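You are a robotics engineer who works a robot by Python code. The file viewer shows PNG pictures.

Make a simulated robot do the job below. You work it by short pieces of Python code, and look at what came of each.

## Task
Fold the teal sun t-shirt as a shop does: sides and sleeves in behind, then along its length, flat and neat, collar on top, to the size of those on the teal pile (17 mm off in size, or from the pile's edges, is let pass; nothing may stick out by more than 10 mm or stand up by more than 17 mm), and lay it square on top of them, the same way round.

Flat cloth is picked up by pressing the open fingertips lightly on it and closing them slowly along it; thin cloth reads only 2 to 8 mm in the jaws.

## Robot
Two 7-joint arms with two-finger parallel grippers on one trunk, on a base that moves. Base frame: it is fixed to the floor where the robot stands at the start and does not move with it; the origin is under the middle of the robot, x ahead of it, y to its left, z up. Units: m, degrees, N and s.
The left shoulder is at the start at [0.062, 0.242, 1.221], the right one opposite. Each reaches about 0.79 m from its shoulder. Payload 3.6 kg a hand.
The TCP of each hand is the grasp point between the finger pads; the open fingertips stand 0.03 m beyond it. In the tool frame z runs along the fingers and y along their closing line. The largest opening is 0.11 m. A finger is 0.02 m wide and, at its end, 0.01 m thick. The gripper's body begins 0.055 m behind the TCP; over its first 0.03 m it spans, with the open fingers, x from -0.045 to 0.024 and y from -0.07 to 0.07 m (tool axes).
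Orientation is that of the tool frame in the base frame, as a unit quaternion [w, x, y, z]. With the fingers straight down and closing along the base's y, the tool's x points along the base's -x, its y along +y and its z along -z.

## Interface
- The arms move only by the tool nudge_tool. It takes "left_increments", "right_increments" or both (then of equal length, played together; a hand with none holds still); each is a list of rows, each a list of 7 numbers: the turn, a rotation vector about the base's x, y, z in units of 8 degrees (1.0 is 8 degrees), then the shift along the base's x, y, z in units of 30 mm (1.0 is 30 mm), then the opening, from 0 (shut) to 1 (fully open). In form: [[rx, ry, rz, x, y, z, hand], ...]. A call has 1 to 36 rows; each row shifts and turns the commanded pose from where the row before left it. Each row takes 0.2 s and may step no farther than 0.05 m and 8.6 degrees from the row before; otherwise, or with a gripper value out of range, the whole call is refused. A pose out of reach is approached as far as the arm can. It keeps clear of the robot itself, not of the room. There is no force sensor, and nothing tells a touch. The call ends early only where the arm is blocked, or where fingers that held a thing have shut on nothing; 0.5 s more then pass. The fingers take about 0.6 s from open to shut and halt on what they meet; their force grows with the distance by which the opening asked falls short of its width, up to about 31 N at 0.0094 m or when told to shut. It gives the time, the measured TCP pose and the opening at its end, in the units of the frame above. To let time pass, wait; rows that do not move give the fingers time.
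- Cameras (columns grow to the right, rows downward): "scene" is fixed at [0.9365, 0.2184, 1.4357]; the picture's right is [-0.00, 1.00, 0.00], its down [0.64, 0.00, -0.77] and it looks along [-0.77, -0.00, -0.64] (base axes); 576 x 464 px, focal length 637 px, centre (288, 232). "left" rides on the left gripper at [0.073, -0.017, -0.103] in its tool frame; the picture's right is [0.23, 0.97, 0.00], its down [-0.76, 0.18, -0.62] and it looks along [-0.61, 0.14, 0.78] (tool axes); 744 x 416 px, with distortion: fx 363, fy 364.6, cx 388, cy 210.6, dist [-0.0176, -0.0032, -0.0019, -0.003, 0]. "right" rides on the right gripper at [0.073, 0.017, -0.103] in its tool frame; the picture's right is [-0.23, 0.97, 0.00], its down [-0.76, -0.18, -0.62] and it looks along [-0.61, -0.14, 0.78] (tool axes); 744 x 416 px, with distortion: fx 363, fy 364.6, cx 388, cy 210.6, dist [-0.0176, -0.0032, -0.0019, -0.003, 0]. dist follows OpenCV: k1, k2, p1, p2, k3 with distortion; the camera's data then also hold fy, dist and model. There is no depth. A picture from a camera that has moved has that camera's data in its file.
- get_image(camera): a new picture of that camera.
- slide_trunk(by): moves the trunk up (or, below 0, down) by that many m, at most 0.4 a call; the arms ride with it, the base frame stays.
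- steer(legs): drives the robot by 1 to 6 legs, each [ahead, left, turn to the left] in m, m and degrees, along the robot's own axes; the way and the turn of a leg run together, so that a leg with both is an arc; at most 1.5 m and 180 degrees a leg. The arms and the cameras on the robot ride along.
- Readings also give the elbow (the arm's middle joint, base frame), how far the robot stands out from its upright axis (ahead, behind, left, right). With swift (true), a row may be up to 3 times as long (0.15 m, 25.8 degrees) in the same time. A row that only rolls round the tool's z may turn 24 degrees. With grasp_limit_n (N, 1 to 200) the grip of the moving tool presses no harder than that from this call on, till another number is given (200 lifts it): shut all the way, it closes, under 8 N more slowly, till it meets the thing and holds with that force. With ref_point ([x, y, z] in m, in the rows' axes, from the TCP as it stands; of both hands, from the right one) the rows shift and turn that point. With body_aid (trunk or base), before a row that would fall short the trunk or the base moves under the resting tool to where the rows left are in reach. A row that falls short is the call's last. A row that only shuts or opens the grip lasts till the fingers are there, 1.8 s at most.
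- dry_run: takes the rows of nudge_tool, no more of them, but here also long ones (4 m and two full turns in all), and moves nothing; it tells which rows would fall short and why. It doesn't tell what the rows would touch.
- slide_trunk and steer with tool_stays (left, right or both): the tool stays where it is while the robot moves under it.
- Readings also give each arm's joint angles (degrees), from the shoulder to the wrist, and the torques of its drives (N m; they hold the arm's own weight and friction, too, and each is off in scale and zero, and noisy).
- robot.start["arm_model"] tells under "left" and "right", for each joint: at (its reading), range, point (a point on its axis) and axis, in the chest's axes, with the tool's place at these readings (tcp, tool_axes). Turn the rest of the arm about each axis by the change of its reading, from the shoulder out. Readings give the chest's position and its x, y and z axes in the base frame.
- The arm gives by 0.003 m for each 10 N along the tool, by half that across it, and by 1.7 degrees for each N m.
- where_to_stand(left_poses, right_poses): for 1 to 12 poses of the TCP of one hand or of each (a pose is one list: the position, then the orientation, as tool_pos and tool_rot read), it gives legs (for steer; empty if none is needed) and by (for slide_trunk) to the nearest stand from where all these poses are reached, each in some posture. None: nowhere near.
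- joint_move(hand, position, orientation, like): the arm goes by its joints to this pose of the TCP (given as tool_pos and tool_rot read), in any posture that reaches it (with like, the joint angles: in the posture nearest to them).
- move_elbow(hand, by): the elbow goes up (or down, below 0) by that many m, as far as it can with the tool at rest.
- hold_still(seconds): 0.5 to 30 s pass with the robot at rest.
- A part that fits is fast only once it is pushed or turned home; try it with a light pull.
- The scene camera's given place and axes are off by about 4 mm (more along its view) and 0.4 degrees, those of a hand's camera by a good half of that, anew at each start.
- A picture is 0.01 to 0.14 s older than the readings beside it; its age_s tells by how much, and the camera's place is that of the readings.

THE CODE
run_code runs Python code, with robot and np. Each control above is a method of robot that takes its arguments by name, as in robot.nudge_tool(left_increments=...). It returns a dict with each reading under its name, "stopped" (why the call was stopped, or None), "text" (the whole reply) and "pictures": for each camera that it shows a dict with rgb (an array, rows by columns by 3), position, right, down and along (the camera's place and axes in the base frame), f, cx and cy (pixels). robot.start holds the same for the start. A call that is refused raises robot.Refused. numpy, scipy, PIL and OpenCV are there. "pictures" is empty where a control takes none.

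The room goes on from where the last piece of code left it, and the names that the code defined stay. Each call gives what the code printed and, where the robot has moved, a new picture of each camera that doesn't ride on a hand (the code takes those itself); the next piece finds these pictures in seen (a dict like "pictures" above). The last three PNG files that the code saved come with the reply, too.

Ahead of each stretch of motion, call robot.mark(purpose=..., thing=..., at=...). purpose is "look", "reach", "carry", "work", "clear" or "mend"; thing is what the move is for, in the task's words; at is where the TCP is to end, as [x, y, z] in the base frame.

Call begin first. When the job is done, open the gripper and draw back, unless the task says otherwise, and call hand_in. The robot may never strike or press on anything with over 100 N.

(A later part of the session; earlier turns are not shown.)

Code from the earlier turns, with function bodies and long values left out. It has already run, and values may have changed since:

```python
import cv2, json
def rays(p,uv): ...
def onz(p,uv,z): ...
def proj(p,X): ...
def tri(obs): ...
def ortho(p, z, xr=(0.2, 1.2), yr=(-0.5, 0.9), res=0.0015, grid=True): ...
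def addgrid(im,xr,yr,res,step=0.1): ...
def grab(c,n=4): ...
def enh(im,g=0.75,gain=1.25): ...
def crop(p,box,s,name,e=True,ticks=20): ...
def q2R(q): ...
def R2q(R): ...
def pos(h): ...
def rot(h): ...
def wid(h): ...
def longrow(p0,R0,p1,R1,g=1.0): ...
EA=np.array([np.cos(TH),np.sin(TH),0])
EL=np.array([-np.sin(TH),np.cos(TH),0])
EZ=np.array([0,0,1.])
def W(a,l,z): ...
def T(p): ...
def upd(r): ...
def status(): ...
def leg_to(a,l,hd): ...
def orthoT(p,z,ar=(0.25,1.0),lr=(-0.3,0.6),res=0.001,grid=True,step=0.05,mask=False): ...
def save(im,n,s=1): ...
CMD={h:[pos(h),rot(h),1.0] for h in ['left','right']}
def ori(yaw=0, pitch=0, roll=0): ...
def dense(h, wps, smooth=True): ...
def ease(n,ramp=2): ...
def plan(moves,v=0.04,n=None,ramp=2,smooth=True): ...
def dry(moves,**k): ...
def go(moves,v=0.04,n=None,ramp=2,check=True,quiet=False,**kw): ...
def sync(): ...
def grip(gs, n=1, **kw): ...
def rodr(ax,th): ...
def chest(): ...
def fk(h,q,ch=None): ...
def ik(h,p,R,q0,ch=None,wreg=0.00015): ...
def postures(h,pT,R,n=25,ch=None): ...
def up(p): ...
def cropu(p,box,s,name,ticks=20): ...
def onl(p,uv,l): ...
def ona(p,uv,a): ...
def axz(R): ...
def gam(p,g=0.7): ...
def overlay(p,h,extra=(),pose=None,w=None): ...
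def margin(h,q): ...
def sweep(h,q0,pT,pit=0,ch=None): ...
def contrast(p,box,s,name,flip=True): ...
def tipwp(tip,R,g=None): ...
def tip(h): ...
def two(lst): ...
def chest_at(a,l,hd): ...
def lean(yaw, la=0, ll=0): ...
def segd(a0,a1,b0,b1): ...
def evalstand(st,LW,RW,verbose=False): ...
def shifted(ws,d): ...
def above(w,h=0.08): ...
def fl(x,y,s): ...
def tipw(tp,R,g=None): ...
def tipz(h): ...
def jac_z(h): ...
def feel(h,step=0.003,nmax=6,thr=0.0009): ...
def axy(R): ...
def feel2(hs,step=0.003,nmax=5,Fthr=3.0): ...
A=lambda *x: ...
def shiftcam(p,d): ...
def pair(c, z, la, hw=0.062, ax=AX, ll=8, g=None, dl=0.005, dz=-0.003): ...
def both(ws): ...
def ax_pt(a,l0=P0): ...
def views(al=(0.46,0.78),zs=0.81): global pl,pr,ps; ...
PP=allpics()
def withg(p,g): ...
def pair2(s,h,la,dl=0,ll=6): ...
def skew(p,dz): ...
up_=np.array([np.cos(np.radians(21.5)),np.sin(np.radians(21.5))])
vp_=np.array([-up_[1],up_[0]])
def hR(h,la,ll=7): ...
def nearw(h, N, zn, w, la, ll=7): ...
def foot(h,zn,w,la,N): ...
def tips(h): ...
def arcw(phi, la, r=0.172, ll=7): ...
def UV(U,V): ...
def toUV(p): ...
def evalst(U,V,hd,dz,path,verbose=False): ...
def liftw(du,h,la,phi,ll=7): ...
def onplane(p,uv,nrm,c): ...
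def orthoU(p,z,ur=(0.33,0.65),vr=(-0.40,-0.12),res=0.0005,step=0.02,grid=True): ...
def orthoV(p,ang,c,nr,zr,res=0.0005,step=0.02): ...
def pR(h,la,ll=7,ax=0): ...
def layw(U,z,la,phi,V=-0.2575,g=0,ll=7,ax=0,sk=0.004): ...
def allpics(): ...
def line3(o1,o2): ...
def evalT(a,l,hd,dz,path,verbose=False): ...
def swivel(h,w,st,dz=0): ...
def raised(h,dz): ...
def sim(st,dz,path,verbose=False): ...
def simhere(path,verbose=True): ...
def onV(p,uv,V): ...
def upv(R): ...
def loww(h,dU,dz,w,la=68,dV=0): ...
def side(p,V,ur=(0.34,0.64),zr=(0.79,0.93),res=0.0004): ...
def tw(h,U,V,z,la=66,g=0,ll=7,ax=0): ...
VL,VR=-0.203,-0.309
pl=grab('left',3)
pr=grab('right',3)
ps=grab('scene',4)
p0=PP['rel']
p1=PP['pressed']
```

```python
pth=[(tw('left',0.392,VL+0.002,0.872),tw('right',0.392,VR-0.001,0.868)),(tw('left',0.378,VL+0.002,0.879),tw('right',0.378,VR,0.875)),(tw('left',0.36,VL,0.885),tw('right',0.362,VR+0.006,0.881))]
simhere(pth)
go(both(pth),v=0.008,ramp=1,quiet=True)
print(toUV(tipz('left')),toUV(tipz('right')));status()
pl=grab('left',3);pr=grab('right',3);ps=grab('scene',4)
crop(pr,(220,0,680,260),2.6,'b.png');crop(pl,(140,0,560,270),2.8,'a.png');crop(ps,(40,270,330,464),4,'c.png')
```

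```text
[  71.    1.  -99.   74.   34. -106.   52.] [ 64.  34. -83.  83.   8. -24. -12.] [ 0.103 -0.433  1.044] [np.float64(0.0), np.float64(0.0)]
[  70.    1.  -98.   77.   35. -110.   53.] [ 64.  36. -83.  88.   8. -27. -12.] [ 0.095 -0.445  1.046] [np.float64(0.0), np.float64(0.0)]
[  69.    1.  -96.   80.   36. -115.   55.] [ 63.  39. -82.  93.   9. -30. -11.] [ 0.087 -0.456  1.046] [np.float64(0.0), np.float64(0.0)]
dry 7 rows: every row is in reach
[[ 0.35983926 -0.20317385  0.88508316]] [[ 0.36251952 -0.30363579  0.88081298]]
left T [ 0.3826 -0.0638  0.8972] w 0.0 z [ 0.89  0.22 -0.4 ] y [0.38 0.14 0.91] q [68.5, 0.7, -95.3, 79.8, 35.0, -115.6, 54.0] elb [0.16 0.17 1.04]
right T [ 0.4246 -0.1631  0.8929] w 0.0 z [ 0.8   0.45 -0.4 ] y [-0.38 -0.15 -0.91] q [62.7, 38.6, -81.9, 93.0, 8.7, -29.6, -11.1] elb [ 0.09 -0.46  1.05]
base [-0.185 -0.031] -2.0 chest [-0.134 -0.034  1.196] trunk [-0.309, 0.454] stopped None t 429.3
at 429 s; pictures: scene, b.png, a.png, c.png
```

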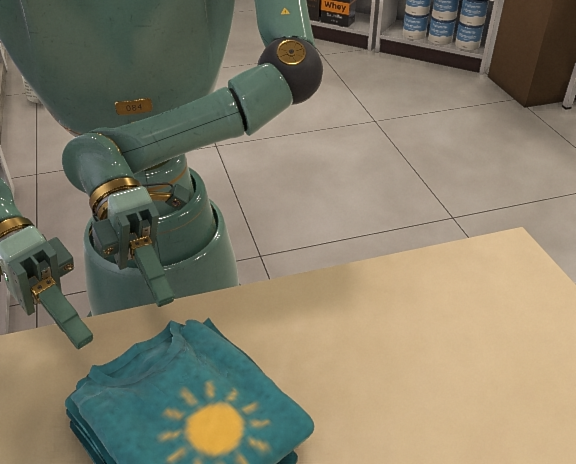

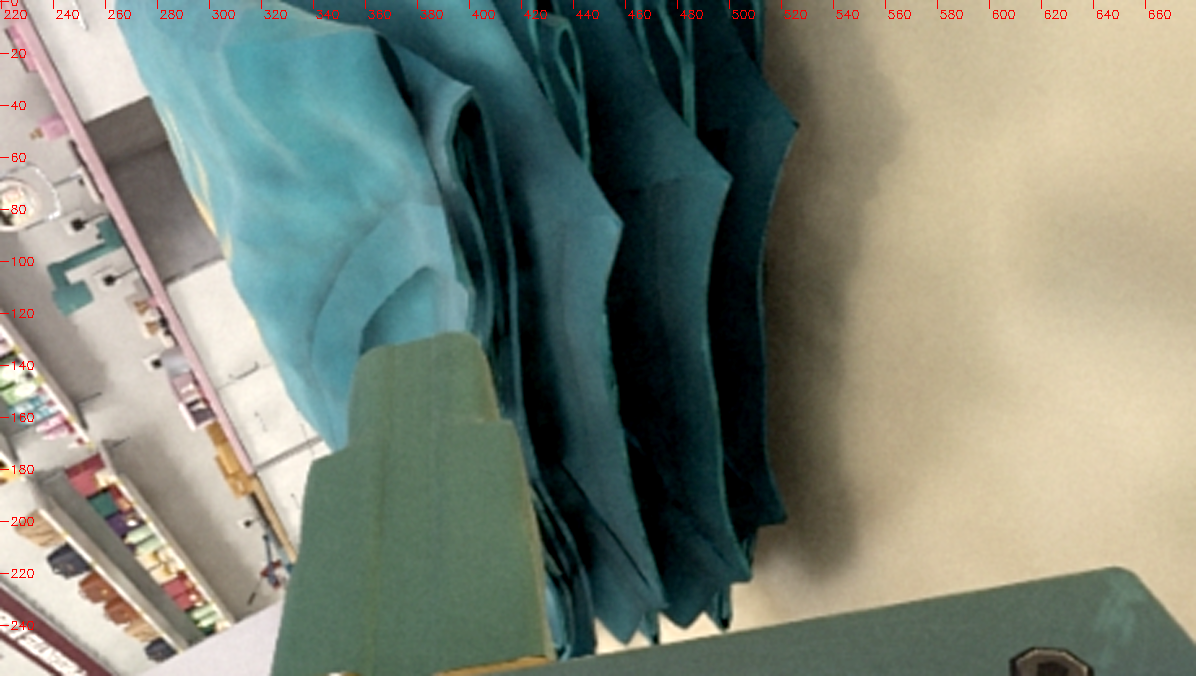

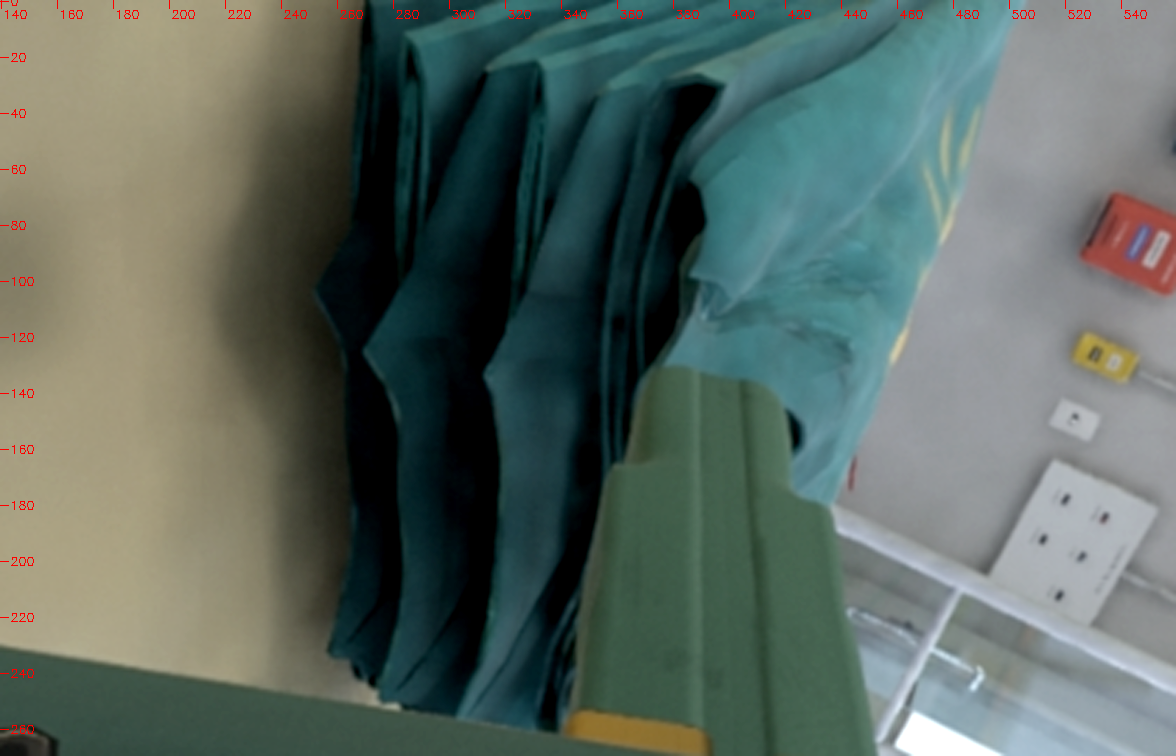

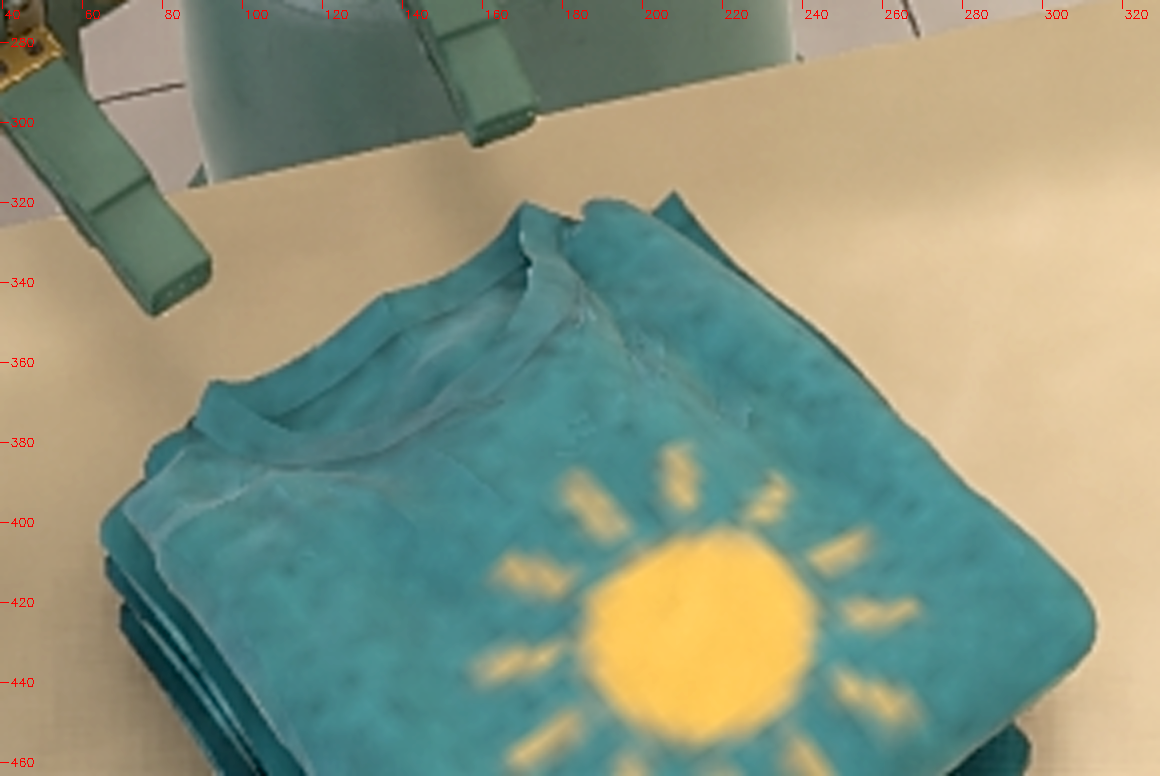

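```python
PP['ironed']=(pl,pr,ps)
pts={'neckR':[None,(400,113),(92,364.5)],'collarbaseR':[None,(390,78),(88,376)],'shR':[None,(364,11),(70.5,396)],'hemR':[None,(401,33),(76,385)],'hemL':[(397,31),None,(208,317)],'shL':[(387,98),None,(186,320)],'shL2':[(387,64),None,(199,320)]}
for k,(a,b,c) in pts.items():
    s=k
    if a: X,e=tri([(pl,A(*a)),(ps,A(*c))]);s+=f' LS {toUV(T(X)).round(4)} {np.round(e,0).tolist()}'
    if b: X,e=tri([(pr,A(*b)),(ps,A(*c))]);s+=f' RS {toUV(T(X)).round(4)} {np.round(e,0).tolist()}'
    print(s)
print('R pile',onV(pr,[(459,86),(500,68),(526,47)],-0.3125));print('L pile',onV(pl,[(313,133),(270,124),(252,103)],-0.217))
for z in (0.865,0.875): print(z,toUV(T(onz(ps,A((171,320),(92,364.5),(136,343)),z))).round(3))
save(np.hstack([orthoU(PP['scene_pile'],0.85),orthoU(ps,0.874)]),'o.png',1.2)
```

```text
neckR RS [[ 0.3791 -0.3058  0.865 ]] [[-0.0, 2.0], [-0.0, 1.0]]
collarbaseR RS [[ 0.3893 -0.3166  0.8623]] [[-0.0, 4.0], [-1.0, 1.0]]
shR RS [[ 0.4016 -0.3426  0.8621]] [[0.0, 4.0], [-1.0, 1.0]]
hemR RS [[ 0.3864 -0.3324  0.8544]] [[0.0, 9.0], [-2.0, 2.0]]
hemL LS [[ 0.3972 -0.1675  0.8641]] [[4.0, -8.0], [-3.0, 1.0]]
shL LS [[ 0.3884 -0.193   0.8695]] [[3.0, -8.0], [-3.0, 0.0]]
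shL2 LS [[ 0.3938 -0.1797  0.8642]] [[4.0, -10.0], [-4.0, 1.0]]
R pile [[ 0.369 -0.313  0.84 ]
 [ 0.368 -0.313  0.819]
 [ 0.375 -0.313  0.8  ]]
L pile [[ 0.366 -0.217  0.845]
 [ 0.358 -0.217  0.827]
 [ 0.366 -0.217  0.81 ]]
0.865 [[ 0.375 -0.202  0.865]
 [ 0.379 -0.305  0.865]
 [ 0.381 -0.252  0.865]]
0.875 [[ 0.384 -0.206  0.875]
 [ 0.387 -0.307  0.875]
 [ 0.39  -0.255  0.875]]
at 429 s; pictures: o.png
```

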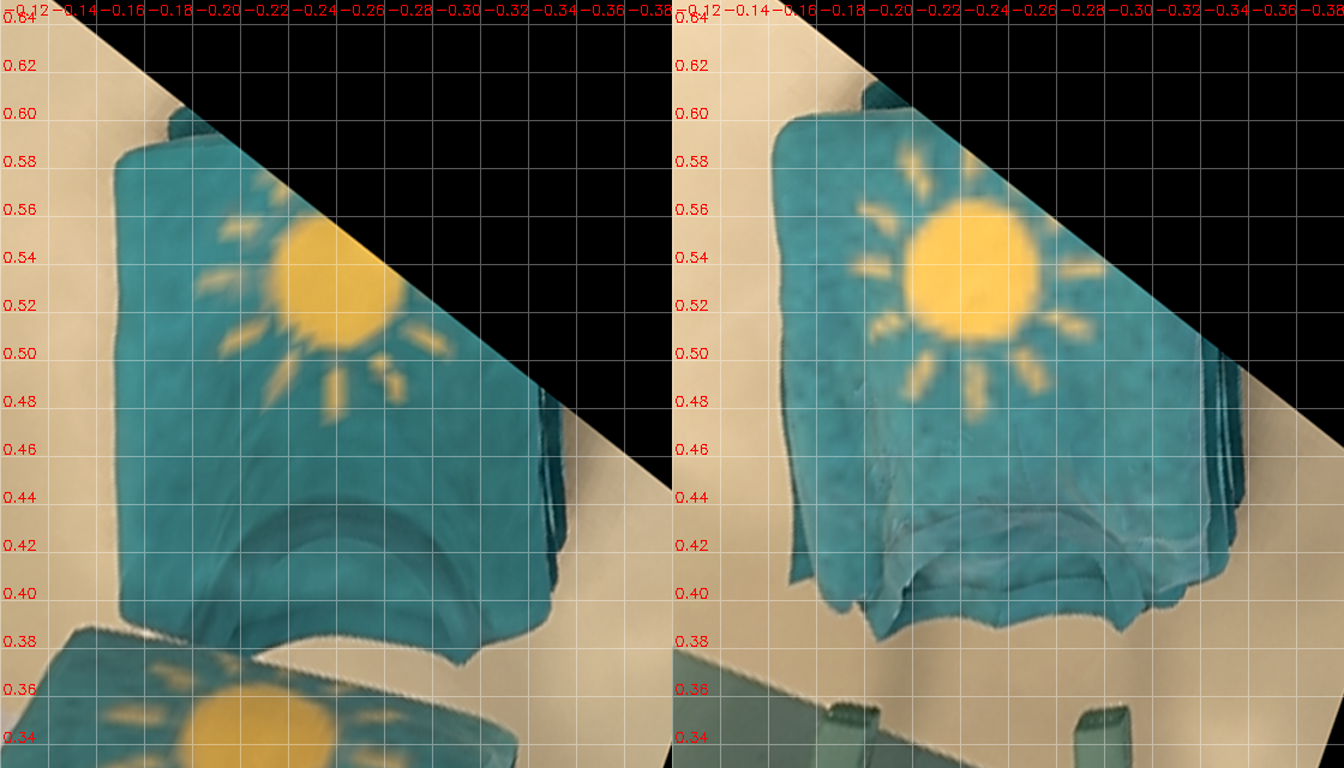

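```python
def tealmask(p):
    im=cv2.GaussianBlur(p['rgb'],(0,0),0.7).astype(float);r,g,b=im[...,0],im[...,1],im[...,2]
    return ((b-r)>0.22*(b+8))|(((r-b)>0.3*r)&(r>120))
def hull(p,Us,Vs,zs,dU=0,dV=0,dz=0):
    m=tealmask(p);H=np.full((len(Us),len(Vs)),np.nan)
    for i,U in enumerate(Us):
        for j,V in enumerate(Vs):
            X=np.array([W(*UV(U+dU,V+dV),z+dz) for z in zs]);uv,dep,r2=proj(p,X);uv=np.round(uv).astype(int)
            ok=(uv[:,0]>=0)&(uv[:,0]<744)&(uv[:,1]>=0)&(uv[:,1]<416)
            if not ok.any():continue
            mm=m[uv[ok,1],uv[ok,0]];zz=zs[ok]
            if mm.any() and not mm[-1]:H[i,j]=zz[np.where(mm)[0].max()]
    return H
Us=np.arange(0.60,0.37,-0.02);Vs=np.arange(-0.18,-0.345,-0.02);zs=np.arange(0.85,0.925,0.0005)
np.set_printoptions(linewidth=200)
for nm,(a,b,_) in (('rel',PP['rel']),('ironed',PP['ironed'])):
    HL=hull(a,Us,Vs,zs,-0.005,-0.0055,0.004);HR=hull(b,Us,Vs,zs)
    print(nm,Vs.round(2))
    for U,x,y in zip(Us,HL,HR): print(round(U,2),np.round((x-0.8)*1000),np.round((y-0.8)*1000))
save(np.vstack([np.hstack([enh(pl['rgb']),np.dstack([tealmask(pl)*255]*3).astype(np.uint8)]),np.hstack([enh(pr['rgb']),np.dstack([tealmask(pr)*255]*3).astype(np.uint8)])]),'h.png')
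```

```text
rel [-0.18 -0.2  -0.22 -0.24 -0.26 -0.28 -0.3  -0.32 -0.34]
0.6 [75. 75. 72. 76. 82. 84. 84. 81. 77.] [77. 79. 80. 72. 71. 75. 79. 78. nan]
0.58 [76. 78. 70. 79. 84. 86. 86. 79. 79.] [ 78.  81.  82.  78. 124.  75. 120.  80.  nan]
0.56 [79. 77. 83. 85. 88. 86. 81. 82. 83.] [82. 81. 83. 85. 79. 76. 80. 83. nan]
0.54 [81. 79. 79. 87. 90. 90. 84. 85. 86.] [ 77.  83.  84.  86.  82. 115.  82.  86.  nan]
0.52 [85. 79. 88. 90. 90. 86. 86. 88. 86.] [75. 82. 85. 88. 88. 83. 82. 87. nan]
0.5 [124.  87.  91.  93.  88.  88.  90.  88.  88.] [74. 79. 87. 88. 89. 85. 84. 87. 88.]
0.48 [ 86.  91.  94.  94.  91.  91.  91.  90. 108.] [ 75.  78.  82.  90.  92.  92. 116.  88.  91.]
0.46 [ nan  96.  97.  92.  93.  93.  92. 108.  84.] [77. 79. 82. 89. 91. 94. 89. 90. 93.]
0.44 [ 92.  98.  98.  95.  96.  95. 109.  87.  84.] [ 79.  81.  83.  86.  94.  95. 116.  91.  95.]
0.42 [ 99.  99.  97.  98.  96. 109. 122.  84.  77.] [77. 83. 84. 87. 90. 96. 97. 95. 96.]
0.4 [101.  98. 100.  99.  97.  93.  87.  61.  nan] [ 54.  82.  87.  88.  91.  94.  98. 116.  97.]
0.38 [103. 101. 101.  99.  95.  87.  nan  nan  nan] [ nan  nan  85.  92.  92.  94. 100. 101. 115.]
ironed [-0.18 -0.2  -0.22 -0.24 -0.26 -0.28 -0.3  -0.32 -0.34]
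0.6 [76. 76. 74. 76. 80. 79. 78. 81. 81.] [74. 75. 77. 73. 72. 75. 79. 79. nan]
0.58 [77. 78. 76. 77. 79. 81. 82. 83. 82.] [ 77.  78.  79.  75. 114.  75. 120.  81.  nan]
0.56 [79. 79. 83. 84. 83. 82. 85. 85. 84.] [115.  79.  80.  82.  80.  76.  80.  83.  nan]
0.54 [82. 81. 78. 84. 85. 86. 86. 86. nan] [117. 115.  81.  83.  80.  80.  81.  85.  nan]
0.52 [85. 83. 86. 87. 87. 89. 88. 83. nan] [110. 117.  83.  84.  86.  83.  82.  87.  nan]
0.5 [87. 87. 89. 89. 90. 91. 90. nan nan] [110. 117. 115.  85.  88.  84.  83.  88.  89.]
0.48 [88. 87. 91. 91. 93. 92. nan nan nan] [ nan 110. 116. 115.  88. 115. 114.  88.  91.]
0.46 [90. 94. 93. 95. 94. nan nan nan nan] [ nan  nan 110. 116.  90.  91.  89.  89.  93.]
0.44 [nan 95. 96. 96. nan nan nan nan nan] [ nan  nan 110. 111. 114.  93. 116.  91.  95.]
0.42 [96. 97. 98. 98. nan nan nan nan nan] [115.  nan  nan 111. 116.  94.  95.  94.  95.]
0.4 [ 99. 100. 100.  57.  54.  54.  54.  56.  nan] [ 67.  54.  51.  52. 111. 115.  96.  96.  96.]
0.38 [101. 102.  65.  61.  62.  63.  64.  nan  nan] [ nan  62.  62.  60.  60. 111. 114. 100. 114.]
at 429 s; pictures: h.png
```

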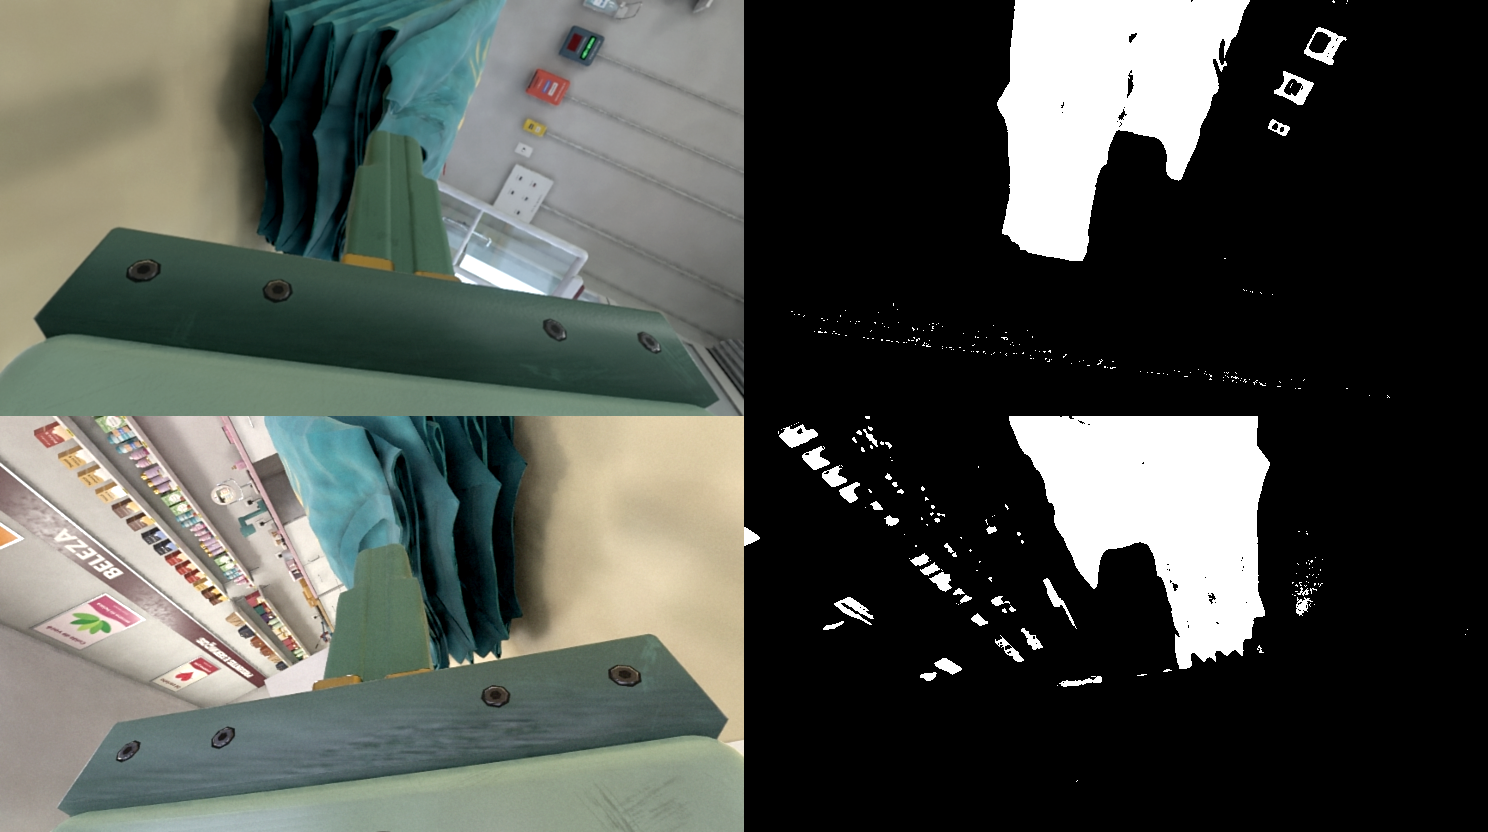

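```python
pth=[(tw('left',0.372,VL,0.91,58),tw('right',0.374,-0.303,0.906,58)),(tw('left',0.40,VL+0.003,0.95,43),tw('right',0.40,-0.306,0.946,43)),(tw('left',0.43,VL+0.006,0.985,30),tw('right',0.43,-0.312,0.981,30))]
simhere(pth)
robot.mark(purpose='clear',thing='teal sun t-shirt on the pile',at=W(*pth[-1][0][0]).tolist())
go(both(pth),v=0.025,ramp=2)
pl=grab('left',5);pr=grab('right',5);ps=grab('scene',5)
save(np.vstack([enh(pl['rgb']),enh(pr['rgb'])]),'h.png',1.5)
save(np.hstack([orthoU(shiftcam(pl,(*UV(0.006,0.0055),-0.004)),0.872),orthoU(pr,0.872),orthoU(ps,0.872)]),'o.png',1.0)
```

```text
[  72.    3.  -89.   83.   44. -114.   48.] [ 77.  37. -92.  93.  33. -35. -18.] [ 0.118 -0.452  1.098] [np.float64(0.0), np.float64(0.0)]
[  78.    6.  -78.   81.   61. -111.   36.] [ 89.  30. -92.  82.  76. -49. -41.] [ 0.152 -0.419  1.146] [np.float64(0.0), np.float64(0.0)]
[  83.    5.  -69.   69.   75. -110.   23.] [ 93.  18. -85.  59. 102. -70. -55.] [ 0.179 -0.354  1.171] [np.float64(0.0), np.float64(0.0)]
dry 11 rows: every row is in reach
left err mm [ 0.1 -0.8  0.4] deg 0.3
right err mm [-0.4  0.   0.1] deg 0.2
left T [ 0.4572 -0.0285  1.0112] w 0.0 z [ 0.5   0.07 -0.86] y [0.81 0.32 0.5 ] q [83.9, 4.8, -70.2, 68.5, 76.4, -109.2, 23.1] elb [0.2  0.19 1.13]
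right T [ 0.5016 -0.1415  1.0069] w 0.0 z [ 0.42  0.3  -0.86] y [-0.81 -0.32 -0.5 ] q [102.1, 17.1, -103.7, 58.7, 114.1, -59.3, -58.4] elb [ 0.18 -0.35  1.21]
base [-0.185 -0.031] -2.0 chest [-0.134 -0.034  1.196] trunk [-0.309, 0.454] stopped None t 431.9
at 432 s; pictures: scene, h.png, o.png
```

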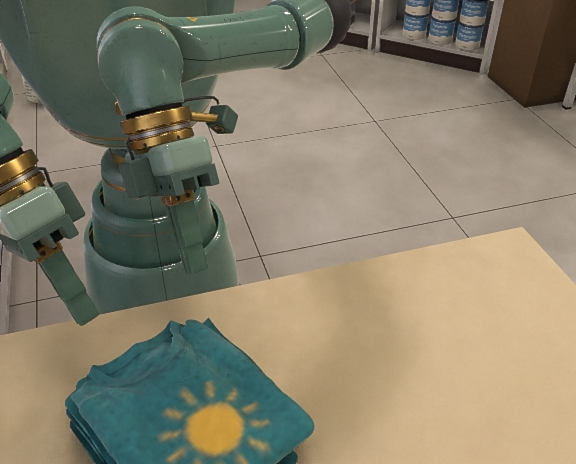

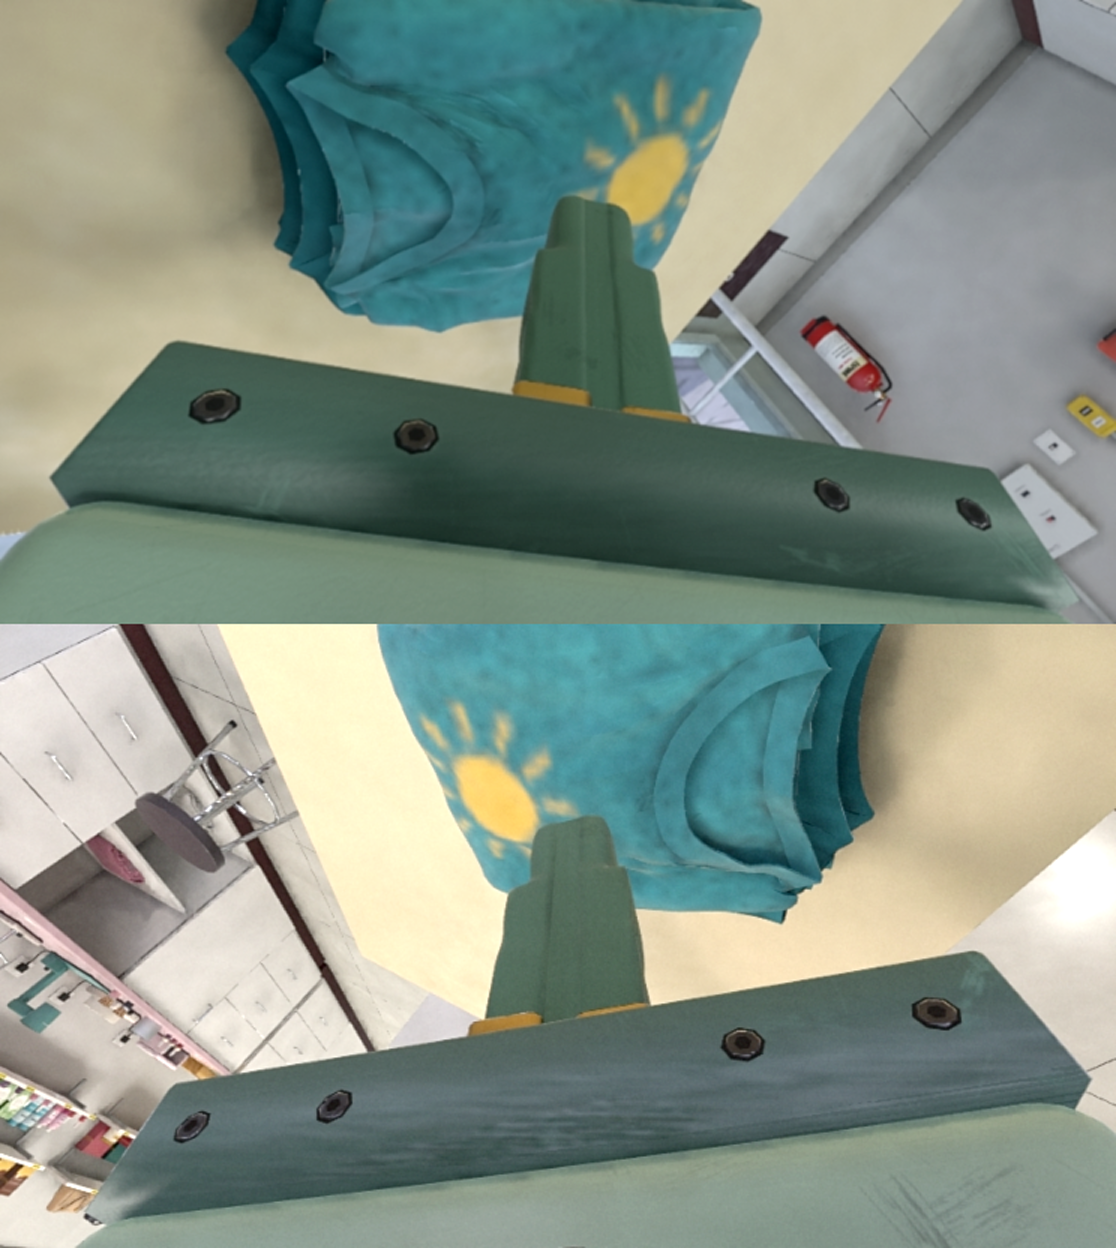

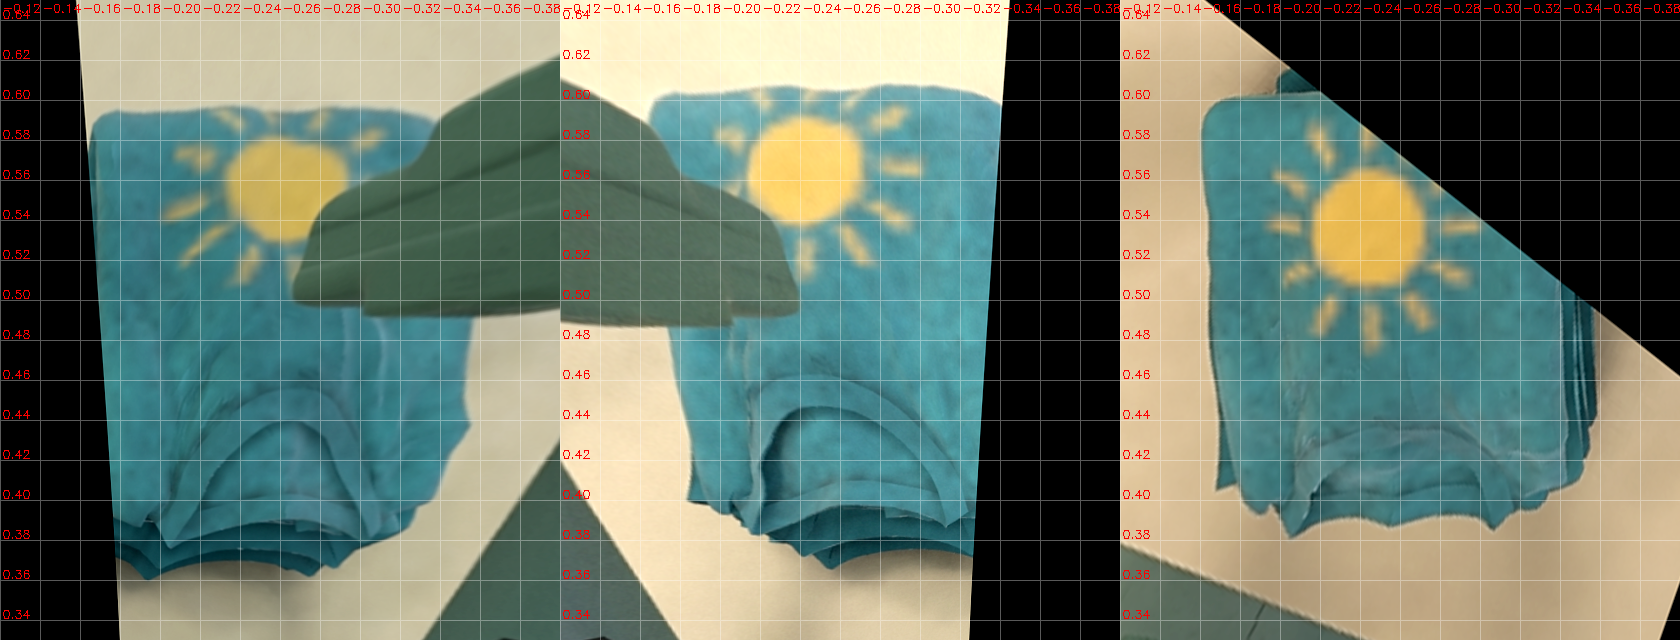

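```python
PP['top1']=(pl,pr,ps)
def sw(U,VL_,VR_,z,la=35,ll=10): return tw('left',U-0.006,VL_-0.0055,z+0.004,la,ll=ll),tw('right',U,VR_,z,la,ll=ll)
pth=[sw(0.55,-0.19,-0.268,0.9,38),sw(0.545,-0.19,-0.268,0.87,38),sw(0.47,-0.187,-0.265,0.87,35),sw(0.395,-0.183,-0.262,0.865,32),sw(0.45,-0.21,-0.29,0.92,35),sw(0.545,-0.228,-0.308,0.87,38),sw(0.47,-0.226,-0.318,0.87,35),sw(0.395,-0.225,-0.333,0.865,32),sw(0.385,-0.21,-0.32,0.92,32)]
for st in [(-0.185,-0.031,-2),(-0.12,-0.031,-2),(-0.10,-0.031,-2),(-0.10,0.0,-2),(-0.09,0.02,-5),(-0.08,0.05,-8),(-0.08,0.0,-2),(-0.06,0.08,-12)]:
    print(st,evalT(*st,0,pth))
evalT(-0.09,0.0,-2,0,pth,True)
```

```text
(-0.185, -0.031, -2) [0.057, 0.083, 7.938, -0.407, 0.495]
(-0.12, -0.031, -2) [0.0, 0.083, 22.474, -0.451, 0.43]
(-0.1, -0.031, -2) [0.0, 0.083, 27.579, -0.46, 0.41]
(-0.1, 0.0, -2) [0.0, 0.083, 21.519, -0.448, 0.411]
(-0.09, 0.02, -5) [0.0, 0.083, 24.226, -0.439, 0.404]
(-0.08, 0.05, -8) [0.0, 0.083, 22.638, -0.424, 0.399]
(-0.08, 0.0, -2) [0.0, 0.083, 24.331, -0.457, 0.391]
(-0.06, 0.08, -12) [0.0, 0.083, 22.138, -0.409, 0.387]
left [ 76.   9. -78.  71.  57. -92.  22.] 0.0 [[-0.01, 0.24, 1.19], [0.28, 0.25, 1.08], [0.44, 0.0, 1.07]]
right [  92.   13. -106.   57.   99.  -39.  -58.] 0.0 [[-0.03, -0.25, 1.19], [0.28, -0.3, 1.16], [0.5, -0.13, 1.07]]
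left [ 74.   8. -80.  70.  54. -88.  22.] 0.0 [[-0.01, 0.24, 1.19], [0.28, 0.24, 1.07], [0.44, 0.0, 1.04]]
right [  89.   12. -107.   56.   97.  -36.  -59.] 0.0 [[-0.03, -0.25, 1.19], [0.28, -0.29, 1.14], [0.5, -0.13, 1.04]]
left [  71.   10.  -80.   85.   59. -103.   36.] 0.0 [[-0.01, 0.24, 1.19], [0.27, 0.25, 1.05], [0.37, -0.02, 1.05]]
right [  92.   25. -109.   82.   80.  -40.  -36.] 0.0 [[-0.03, -0.25, 1.19], [0.26, -0.36, 1.16], [0.43, -0.16, 1.05]]
left [  67.    8.  -81.   95.   65. -115.   49.] 0.0 [[-0.01, 0.24, 1.19], [0.26, 0.25, 1.04], [0.31, -0.04, 1.05]]
right [  93.   34. -110.  100.   71.  -47.  -23.] 0.0 [[-0.03, -0.25, 1.19], [0.24, -0.41, 1.16], [0.37, -0.18, 1.05]]
left [  74.    5.  -77.   86.   66. -112.   40.] 0.0 [[-0.01, 0.24, 1.19], [0.28, 0.23, 1.07], [0.36, -0.05, 1.1]]
right [  97.   32. -106.   90.   85.  -46.  -38.] 0.0 [[-0.03, -0.25, 1.19], [0.24, -0.4, 1.18], [0.42, -0.19, 1.1]]
left [ 76.   0. -82.  58.  54. -83.  20.] 0.0 [[-0.01, 0.24, 1.19], [0.28, 0.2, 1.08], [0.45, -0.03, 1.04]]
right [ 84.  15. -96.  52.  98. -41. -69.] 0.0 [[-0.03, -0.25, 1.19], [0.27, -0.31, 1.12], [0.51, -0.17, 1.04]]
left [ 73.   2. -82.  74.  59. -98.  33.] 0.0 [[-0.01, 0.24, 1.19], [0.27, 0.21, 1.07], [0.39, -0.06, 1.05]]
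right [ 87.  30. -99.  78.  86. -44. -51.] 0.0 [[-0.03, -0.25, 1.19], [0.24, -0.39, 1.13], [0.45, -0.2, 1.05]]
left [  70.    1.  -83.   85.   64. -110.   46.] 0.0 [[-0.01, 0.24, 1.19], [0.27, 0.2, 1.05], [0.33, -0.08, 1.05]]
right [  87.   42. -101.   95.   81.  -47.  -43.] 0.0 [[-0.03, -0.25, 1.19], [0.21, -0.44, 1.14], [0.4, -0.24, 1.05]]
left [  74.    3.  -80.   94.   75. -122.   54.] 0.0 [[-0.01, 0.24, 1.19], [0.28, 0.22, 1.07], [0.31, -0.07, 1.11]]
right [  94.   45. -101.  103.   85.  -53.  -37.] 0.0 [[-0.03, -0.25, 1.19], [0.2, -0.45, 1.17], [0.38, -0.23, 1.1]]
at 432 s; pictures: none, as the robot has not moved
```

```python
robot.mark(purpose='reach',thing='top of the teal sun t-shirt, to smooth it flat',at=W(*sw(0.55,-0.19,-0.268,0.88,38)[0][0]).tolist())
r=upd(robot.steer(legs=[leg_to(-0.085,0.04,-7)]));print(r['stopped']);sync();CMD['left'][2]=CMD['right'][2]=0;status()
pl=grab('left',4);pr=grab('right',4);PP['top2']=(pl,pr,ps)
save(np.hstack([orthoU(shiftcam(pl,(*UV(0.006,0.0055),-0.004)),0.872),orthoU(pr,0.872)]),'o.png',1.2)
save(np.vstack([enh(pl['rgb']),enh(pr['rgb'])]),'h.png',1.3)
simhere(pth)
```

```text
None
left T [ 0.5549 -0.0104  1.0105] w 0.0 z [ 0.51  0.03 -0.86] y [0.83 0.25 0.5 ] q [83.9, 4.8, -70.2, 68.6, 76.3, -109.1, 23.2] elb [0.32 0.23 1.13]
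right T [ 0.5903 -0.1273  1.0067] w 0.0 z [ 0.44  0.26 -0.86] y [-0.83 -0.25 -0.5 ] q [102.1, 17.1, -103.6, 58.6, 114.0, -59.3, -58.5] elb [ 0.25 -0.31  1.21]
base [-0.084  0.04 ] -6.8 chest [-0.034  0.033  1.196] trunk [-0.31, 0.454] stopped None t 434.2
[ 76.  10. -78.  73.  58. -96.  28.] [  91.   10. -103.   53.  105.  -41.  -69.] [ 0.259 -0.273  1.147] [np.float64(0.0), np.float64(0.0)]
[ 73.   9. -80.  72.  55. -93.  28.] [  88.   10. -104.   52.  103.  -38.  -70.] [ 0.257 -0.271  1.131] [np.float64(0.0), np.float64(0.0)]
[  70.    9.  -80.   85.   60. -107.   41.] [  92.   23. -108.   79.   86.  -39.  -47.] [ 0.237 -0.341  1.152] [np.float64(0.0), np.float64(0.0)]
[  67.    7.  -81.   94.   66. -120.   55.] [  93.   34. -109.   97.   76.  -44.  -33.] [ 0.209 -0.39   1.158] [np.float64(0.0), np.float64(0.0)]
[  74.    5.  -77.   85.   68. -117.   46.] [  96.   31. -104.   86.   91.  -46.  -48.] [ 0.22  -0.377  1.174] [np.float64(0.0), np.float64(0.0)]
[ 76.   1. -82.  59.  55. -87.  25.] [ 83.  11. -92.  46. 104. -44. -80.] [ 0.251 -0.278  1.113] [np.float64(0.0), np.float64(0.0)]
[  73.    2.  -81.   74.   60. -102.   39.] [ 86.  28. -97.  73.  93. -44. -62.] [ 0.222 -0.361  1.128] [np.float64(0.0), np.float64(0.0)]
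[  70.   -0.  -82.   83.   65. -114.   51.] [  87.   40. -100.   90.   88.  -46.  -54.] [ 0.184 -0.417  1.137] [np.float64(0.0), np.float64(0.0)]
[  74.    2.  -80.   92.   77. -126.   60.] [ 93.  43. -99.  98.  91. -53. -47.] [ 0.178 -0.429  1.167] [np.float64(0.0), np.float64(0.0)]
at 434 s; pictures: scene, o.png, h.png
```

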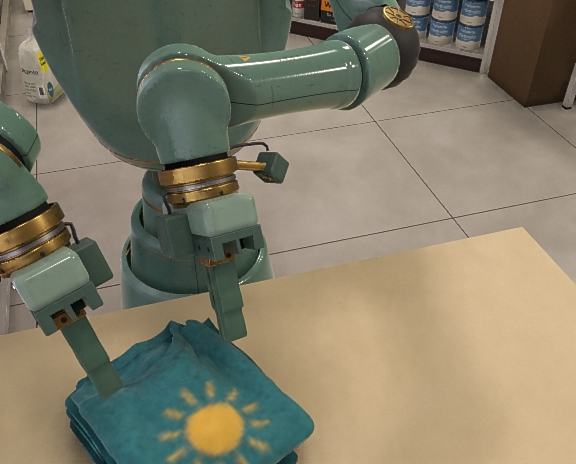

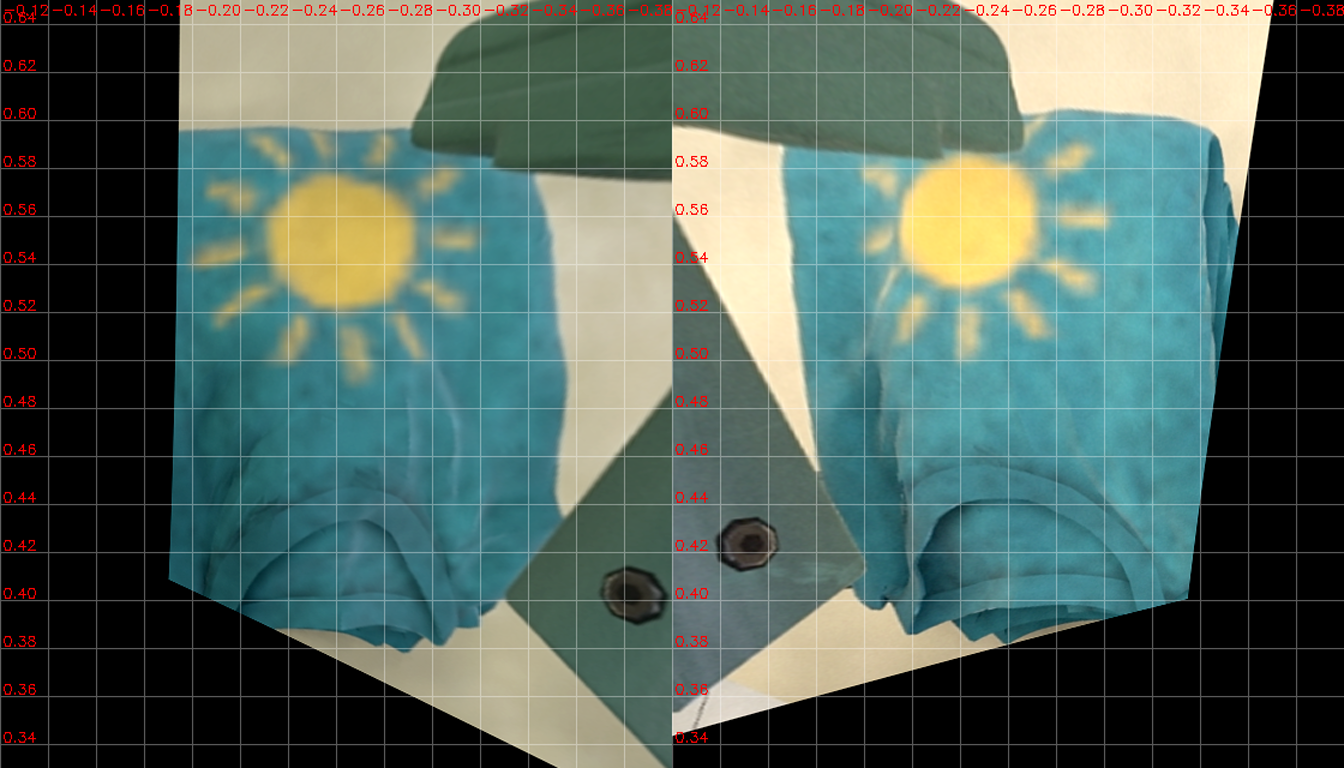

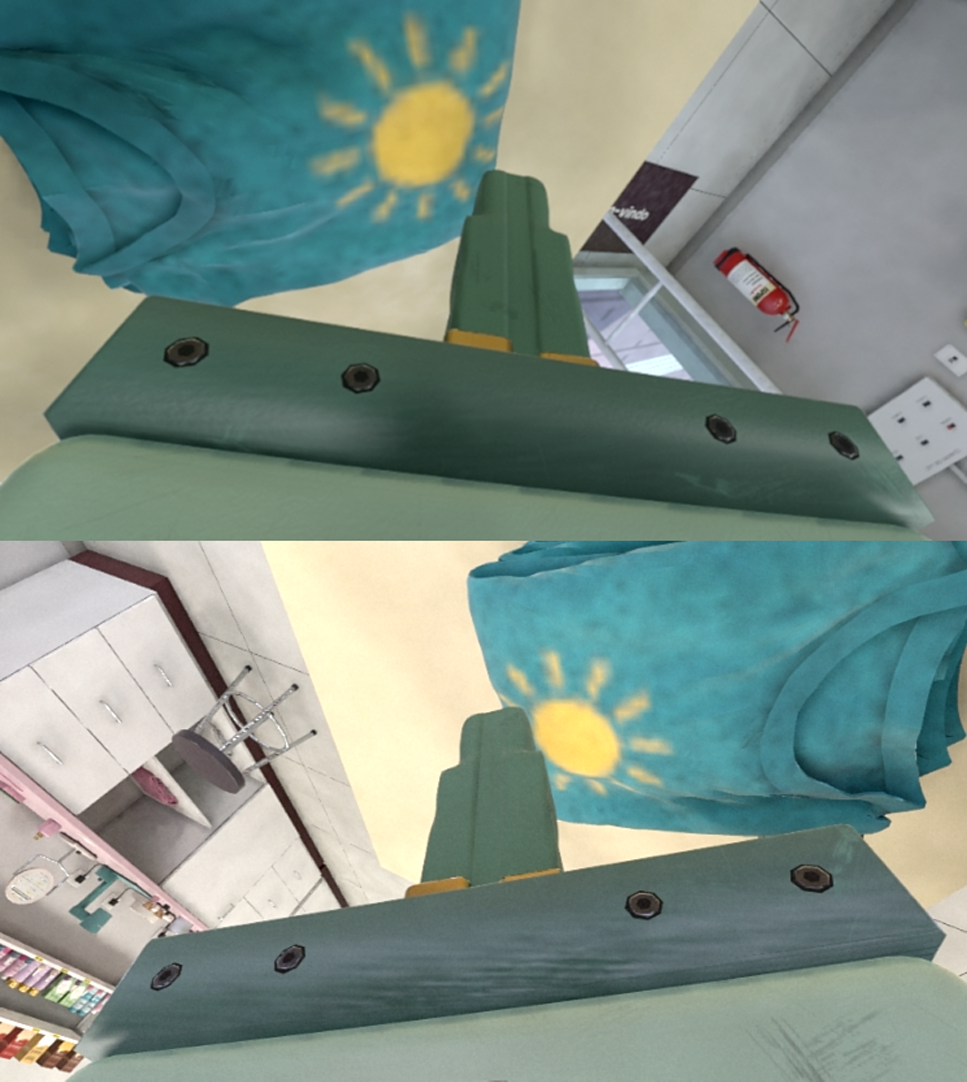

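```python
from scipy import ndimage as ndi
def warpU(p,z,ur,vr,res):
    Us=np.arange(ur[1],ur[0],-res);Vs=np.arange(vr[1],vr[0],-res);V_,U_=np.meshgrid(Vs,Us)
    al=U_.reshape(-1,1)*up_+V_.reshape(-1,1)*vp_;X=al[:,:1]*EA+al[:,1:]*EL+z*EZ;uv,dep,r2=proj(p,X)
    g=np.log(p['rgb'].astype(np.float32).sum(2)+30);m=tealmask(p).astype(np.float32);m=cv2.erode(cv2.morphologyEx(m,cv2.MORPH_CLOSE,np.ones((9,9))),np.ones((3,3)))
    f=lambda im:cv2.remap(im,uv[:,0].reshape(U_.shape).astype(np.float32),uv[:,1].reshape(U_.shape).astype(np.float32),cv2.INTER_LINEAR)
    return f(g),f(m)>0.9
def sweep(p,q,ur=(0.36,0.62),vr=(-0.36,-0.15),res=0.001,zs=np.arange(0.85,0.905,0.001),sg=5):
    C=[]
    for z in zs:
        (a,ma),(b,mb)=warpU(p,z,ur,vr,res),warpU(q,z,ur,vr,res);m=(ma&mb).astype(np.float32)
        G=lambda x,s:ndi.gaussian_filter(x*m,s)/(ndi.gaussian_filter(m,s)+1e-4)
        a=G(a,0.9)-G(a,3.5);b=G(b,0.9)-G(b,3.5)
        C.append(np.where(m>0,G(a*b,sg)/np.sqrt(G(a*a,sg)*G(b*b,sg)+1e-12),-1))
    C=np.array(C);return zs[C.argmax(0)],C.max(0)
def hmimg(H,c,thr=0.55,ur=(0.36,0.62),vr=(-0.36,-0.15)):
    im=cv2.applyColorMap(np.clip((H-0.86)/0.04*255,0,255).astype(np.uint8),cv2.COLORMAP_JET)[...,::-1].copy();im[c<thr]=60
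    return addgrid(cv2.resize(im,None,fx=3,fy=3,interpolation=cv2.INTER_NEAREST),ur,vr,0.001/3,0.02)
HR,cR_=sweep(PP['top1'][1],PP['top2'][1]);HL,cL_=sweep(PP['top1'][0],PP['top2'][0])
save(np.hstack([hmimg(HL,cL_),hmimg(HR,cR_)]),'o.png')
for H,c in((HL,cL_),(HR,cR_)):
    print(np.percentile(H[c>0.6],[10,50,90,98]),(c>0.6).mean())
    print(np.where(c>0.55,np.round((H-0.8)*1000),0)[20:-10:20,30:-10:15].astype(int))
```

```text
[0.874 0.885 0.894 0.896] 0.41285714285714287
[[ 0  0 57  0  0  0  0  0  0  0  0  0]
 [ 0  0 77  0  0  0 79  0  0  0  0  0]
 [ 0  0 81 83 86 84 85 87 87 86  0  0]
 [ 0  0 78 83 89  0 95 90  0  0  0  0]
 [ 0  0 80 86 91 90 85  0  0  0  0  0]
 [ 0  0 81 85 96 90  0  0  0  0  0 52]
 [ 0 85 78 90 96 95  0 92  0  0  0  0]
 [ 0 88 83 87 95 95 95 95 93 90 89  0]
 [ 0 83 81 78 94 92 91 88 86 85 85 84]
 [ 0 80  0 83 89 88 82 79 77 77 79 80]
 [ 0  0 80 78 77 76 78 73 71 72 70  0]
 [ 0  0  0  0  0  0  0  0 72 72 65  0]]
[0.863 0.885 0.89  0.895] 0.35412087912087914
[[  0   0   0   0   0   0   0   0   0   0   0   0]
 [  0  71   0   0   0  55   0  88  89  86  84   0]
 [  0   0  80   0  94  95  83  89  87  92   0   0]
 [  0   0   0   0  84  86  90  88  88  89   0   0]
 [  0   0   0   0  81  89  93  87  87  90  88   0]
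 [  0   0   0   0   0  97  90  89  85  88  89   0]
 [ 71  80   0   0   0  89   0  87  86  86  82   0]
 [ 69  78   0   0   0  90  86  82   0  79  85   0]
 [  0  71   0   0  88  85  77  73  70  72  81   0]
 [  0  54   0   0  88  98  71  65  61  64 105   0]
 [  0   0   0  63  66  70  71  66  61  59   0   0]
 [  0   0   0   0   0   0   0   0   0   0   0   0]]
at 434 s; pictures: o.png
```

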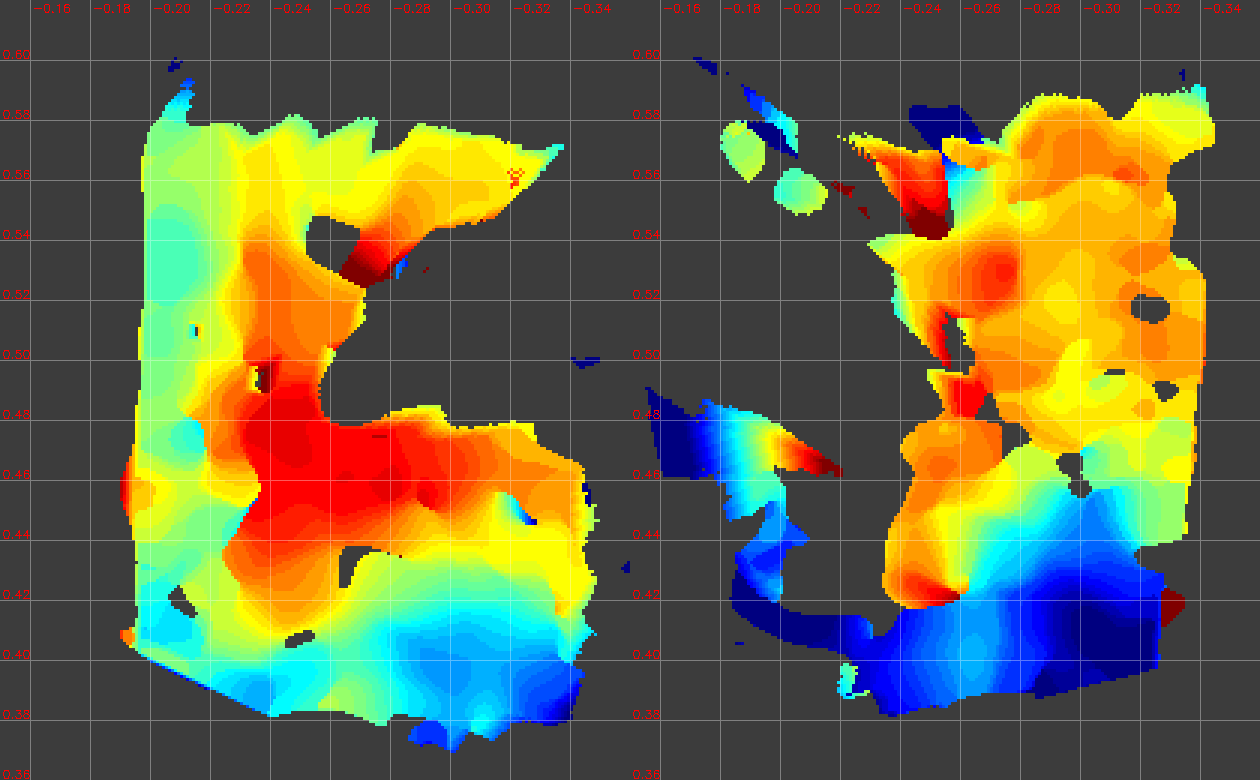

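```python
pth=[sw(0.548,-0.232,-0.322,0.925,36),sw(0.555,-0.24,-0.32,0.895,38),sw(0.553,-0.24,-0.32,0.876,38)]
simhere(pth)
robot.mark(purpose='work',thing='smooth the teal sun t-shirt flat',at=W(*sw(0.40,-0.232,-0.33,0.865,32)[0][0]).tolist())
go(both(pth),v=0.02,ramp=2)
feel2(['left','right'],step=0.003,nmax=4,Fthr=2.0)
print(toUV(tipz('left')),toUV(tipz('right')))
pl=grab('left',3);pr=grab('right',3);ps=grab('scene',3)
save(np.vstack([enh(pl['rgb']),enh(pr['rgb'])]),'h.png',1.3)
```

```text
[ 80.   1. -77.  61.  62. -95.  24.] [ 91.  12. -97.  46. 115. -50. -80.] [ 0.258 -0.283  1.154] [np.float64(0.0), np.float64(0.0)]
[ 78.  -1. -80.  55.  56. -88.  22.] [ 87.  10. -96.  41. 113. -45. -85.] [ 0.257 -0.27   1.132] [np.float64(0.0), np.float64(0.0)]
[ 77.  -2. -81.  53.  54. -85.  22.] [ 85.   9. -96.  39. 113. -44. -88.] [ 0.256 -0.266  1.121] [np.float64(0.0), np.float64(0.0)]
dry 8 rows: every row is in reach
left err mm [-0.6 -0.7 -0.2] deg 0.3
right err mm [-0.4 -0.3  0. ] deg 0.2
left T [ 0.5795 -0.0304  0.9031] w 0.0 z [ 0.63  0.06 -0.78] y [0.73 0.29 0.61] q [76.2, -2.5, -78.8, 52.5, 53.1, -85.8, 21.0] elb [0.3  0.19 1.08]
right T [ 0.6164 -0.1069  0.8993] w 0.0 z [ 0.5   0.38 -0.78] y [-0.73 -0.29 -0.62] q [84.4, 9.2, -93.4, 39.2, 110.6, -44.8, -86.7] elb [ 0.25 -0.27  1.12]
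base [-0.084  0.04 ] -6.8 chest [-0.035  0.033  1.196] trunk [-0.31, 0.454] stopped None t 436.3
left tip z 0.877 err mm 0.1 -0.2 F 0.8
right tip z 0.8731 err mm 0.1 0.0 F -0.9
left tip z 0.8741 err mm 0.2 -0.2 F -0.5
right tip z 0.8704 err mm 0.4 0.0 F -0.4
left tip z 0.8713 err mm 0.4 -0.2 F -0.6
right tip z 0.8675 err mm 0.5 0.0 F 0.5
left tip z 0.868 err mm 0.0 -0.2 F -0.0
right tip z 0.8643 err mm 0.3 0.0 F 0.3
[[ 0.54680564 -0.24562916  0.86798858]] [[ 0.5529559  -0.31942992  0.86429611]]
at 441 s; pictures: scene, h.png
```

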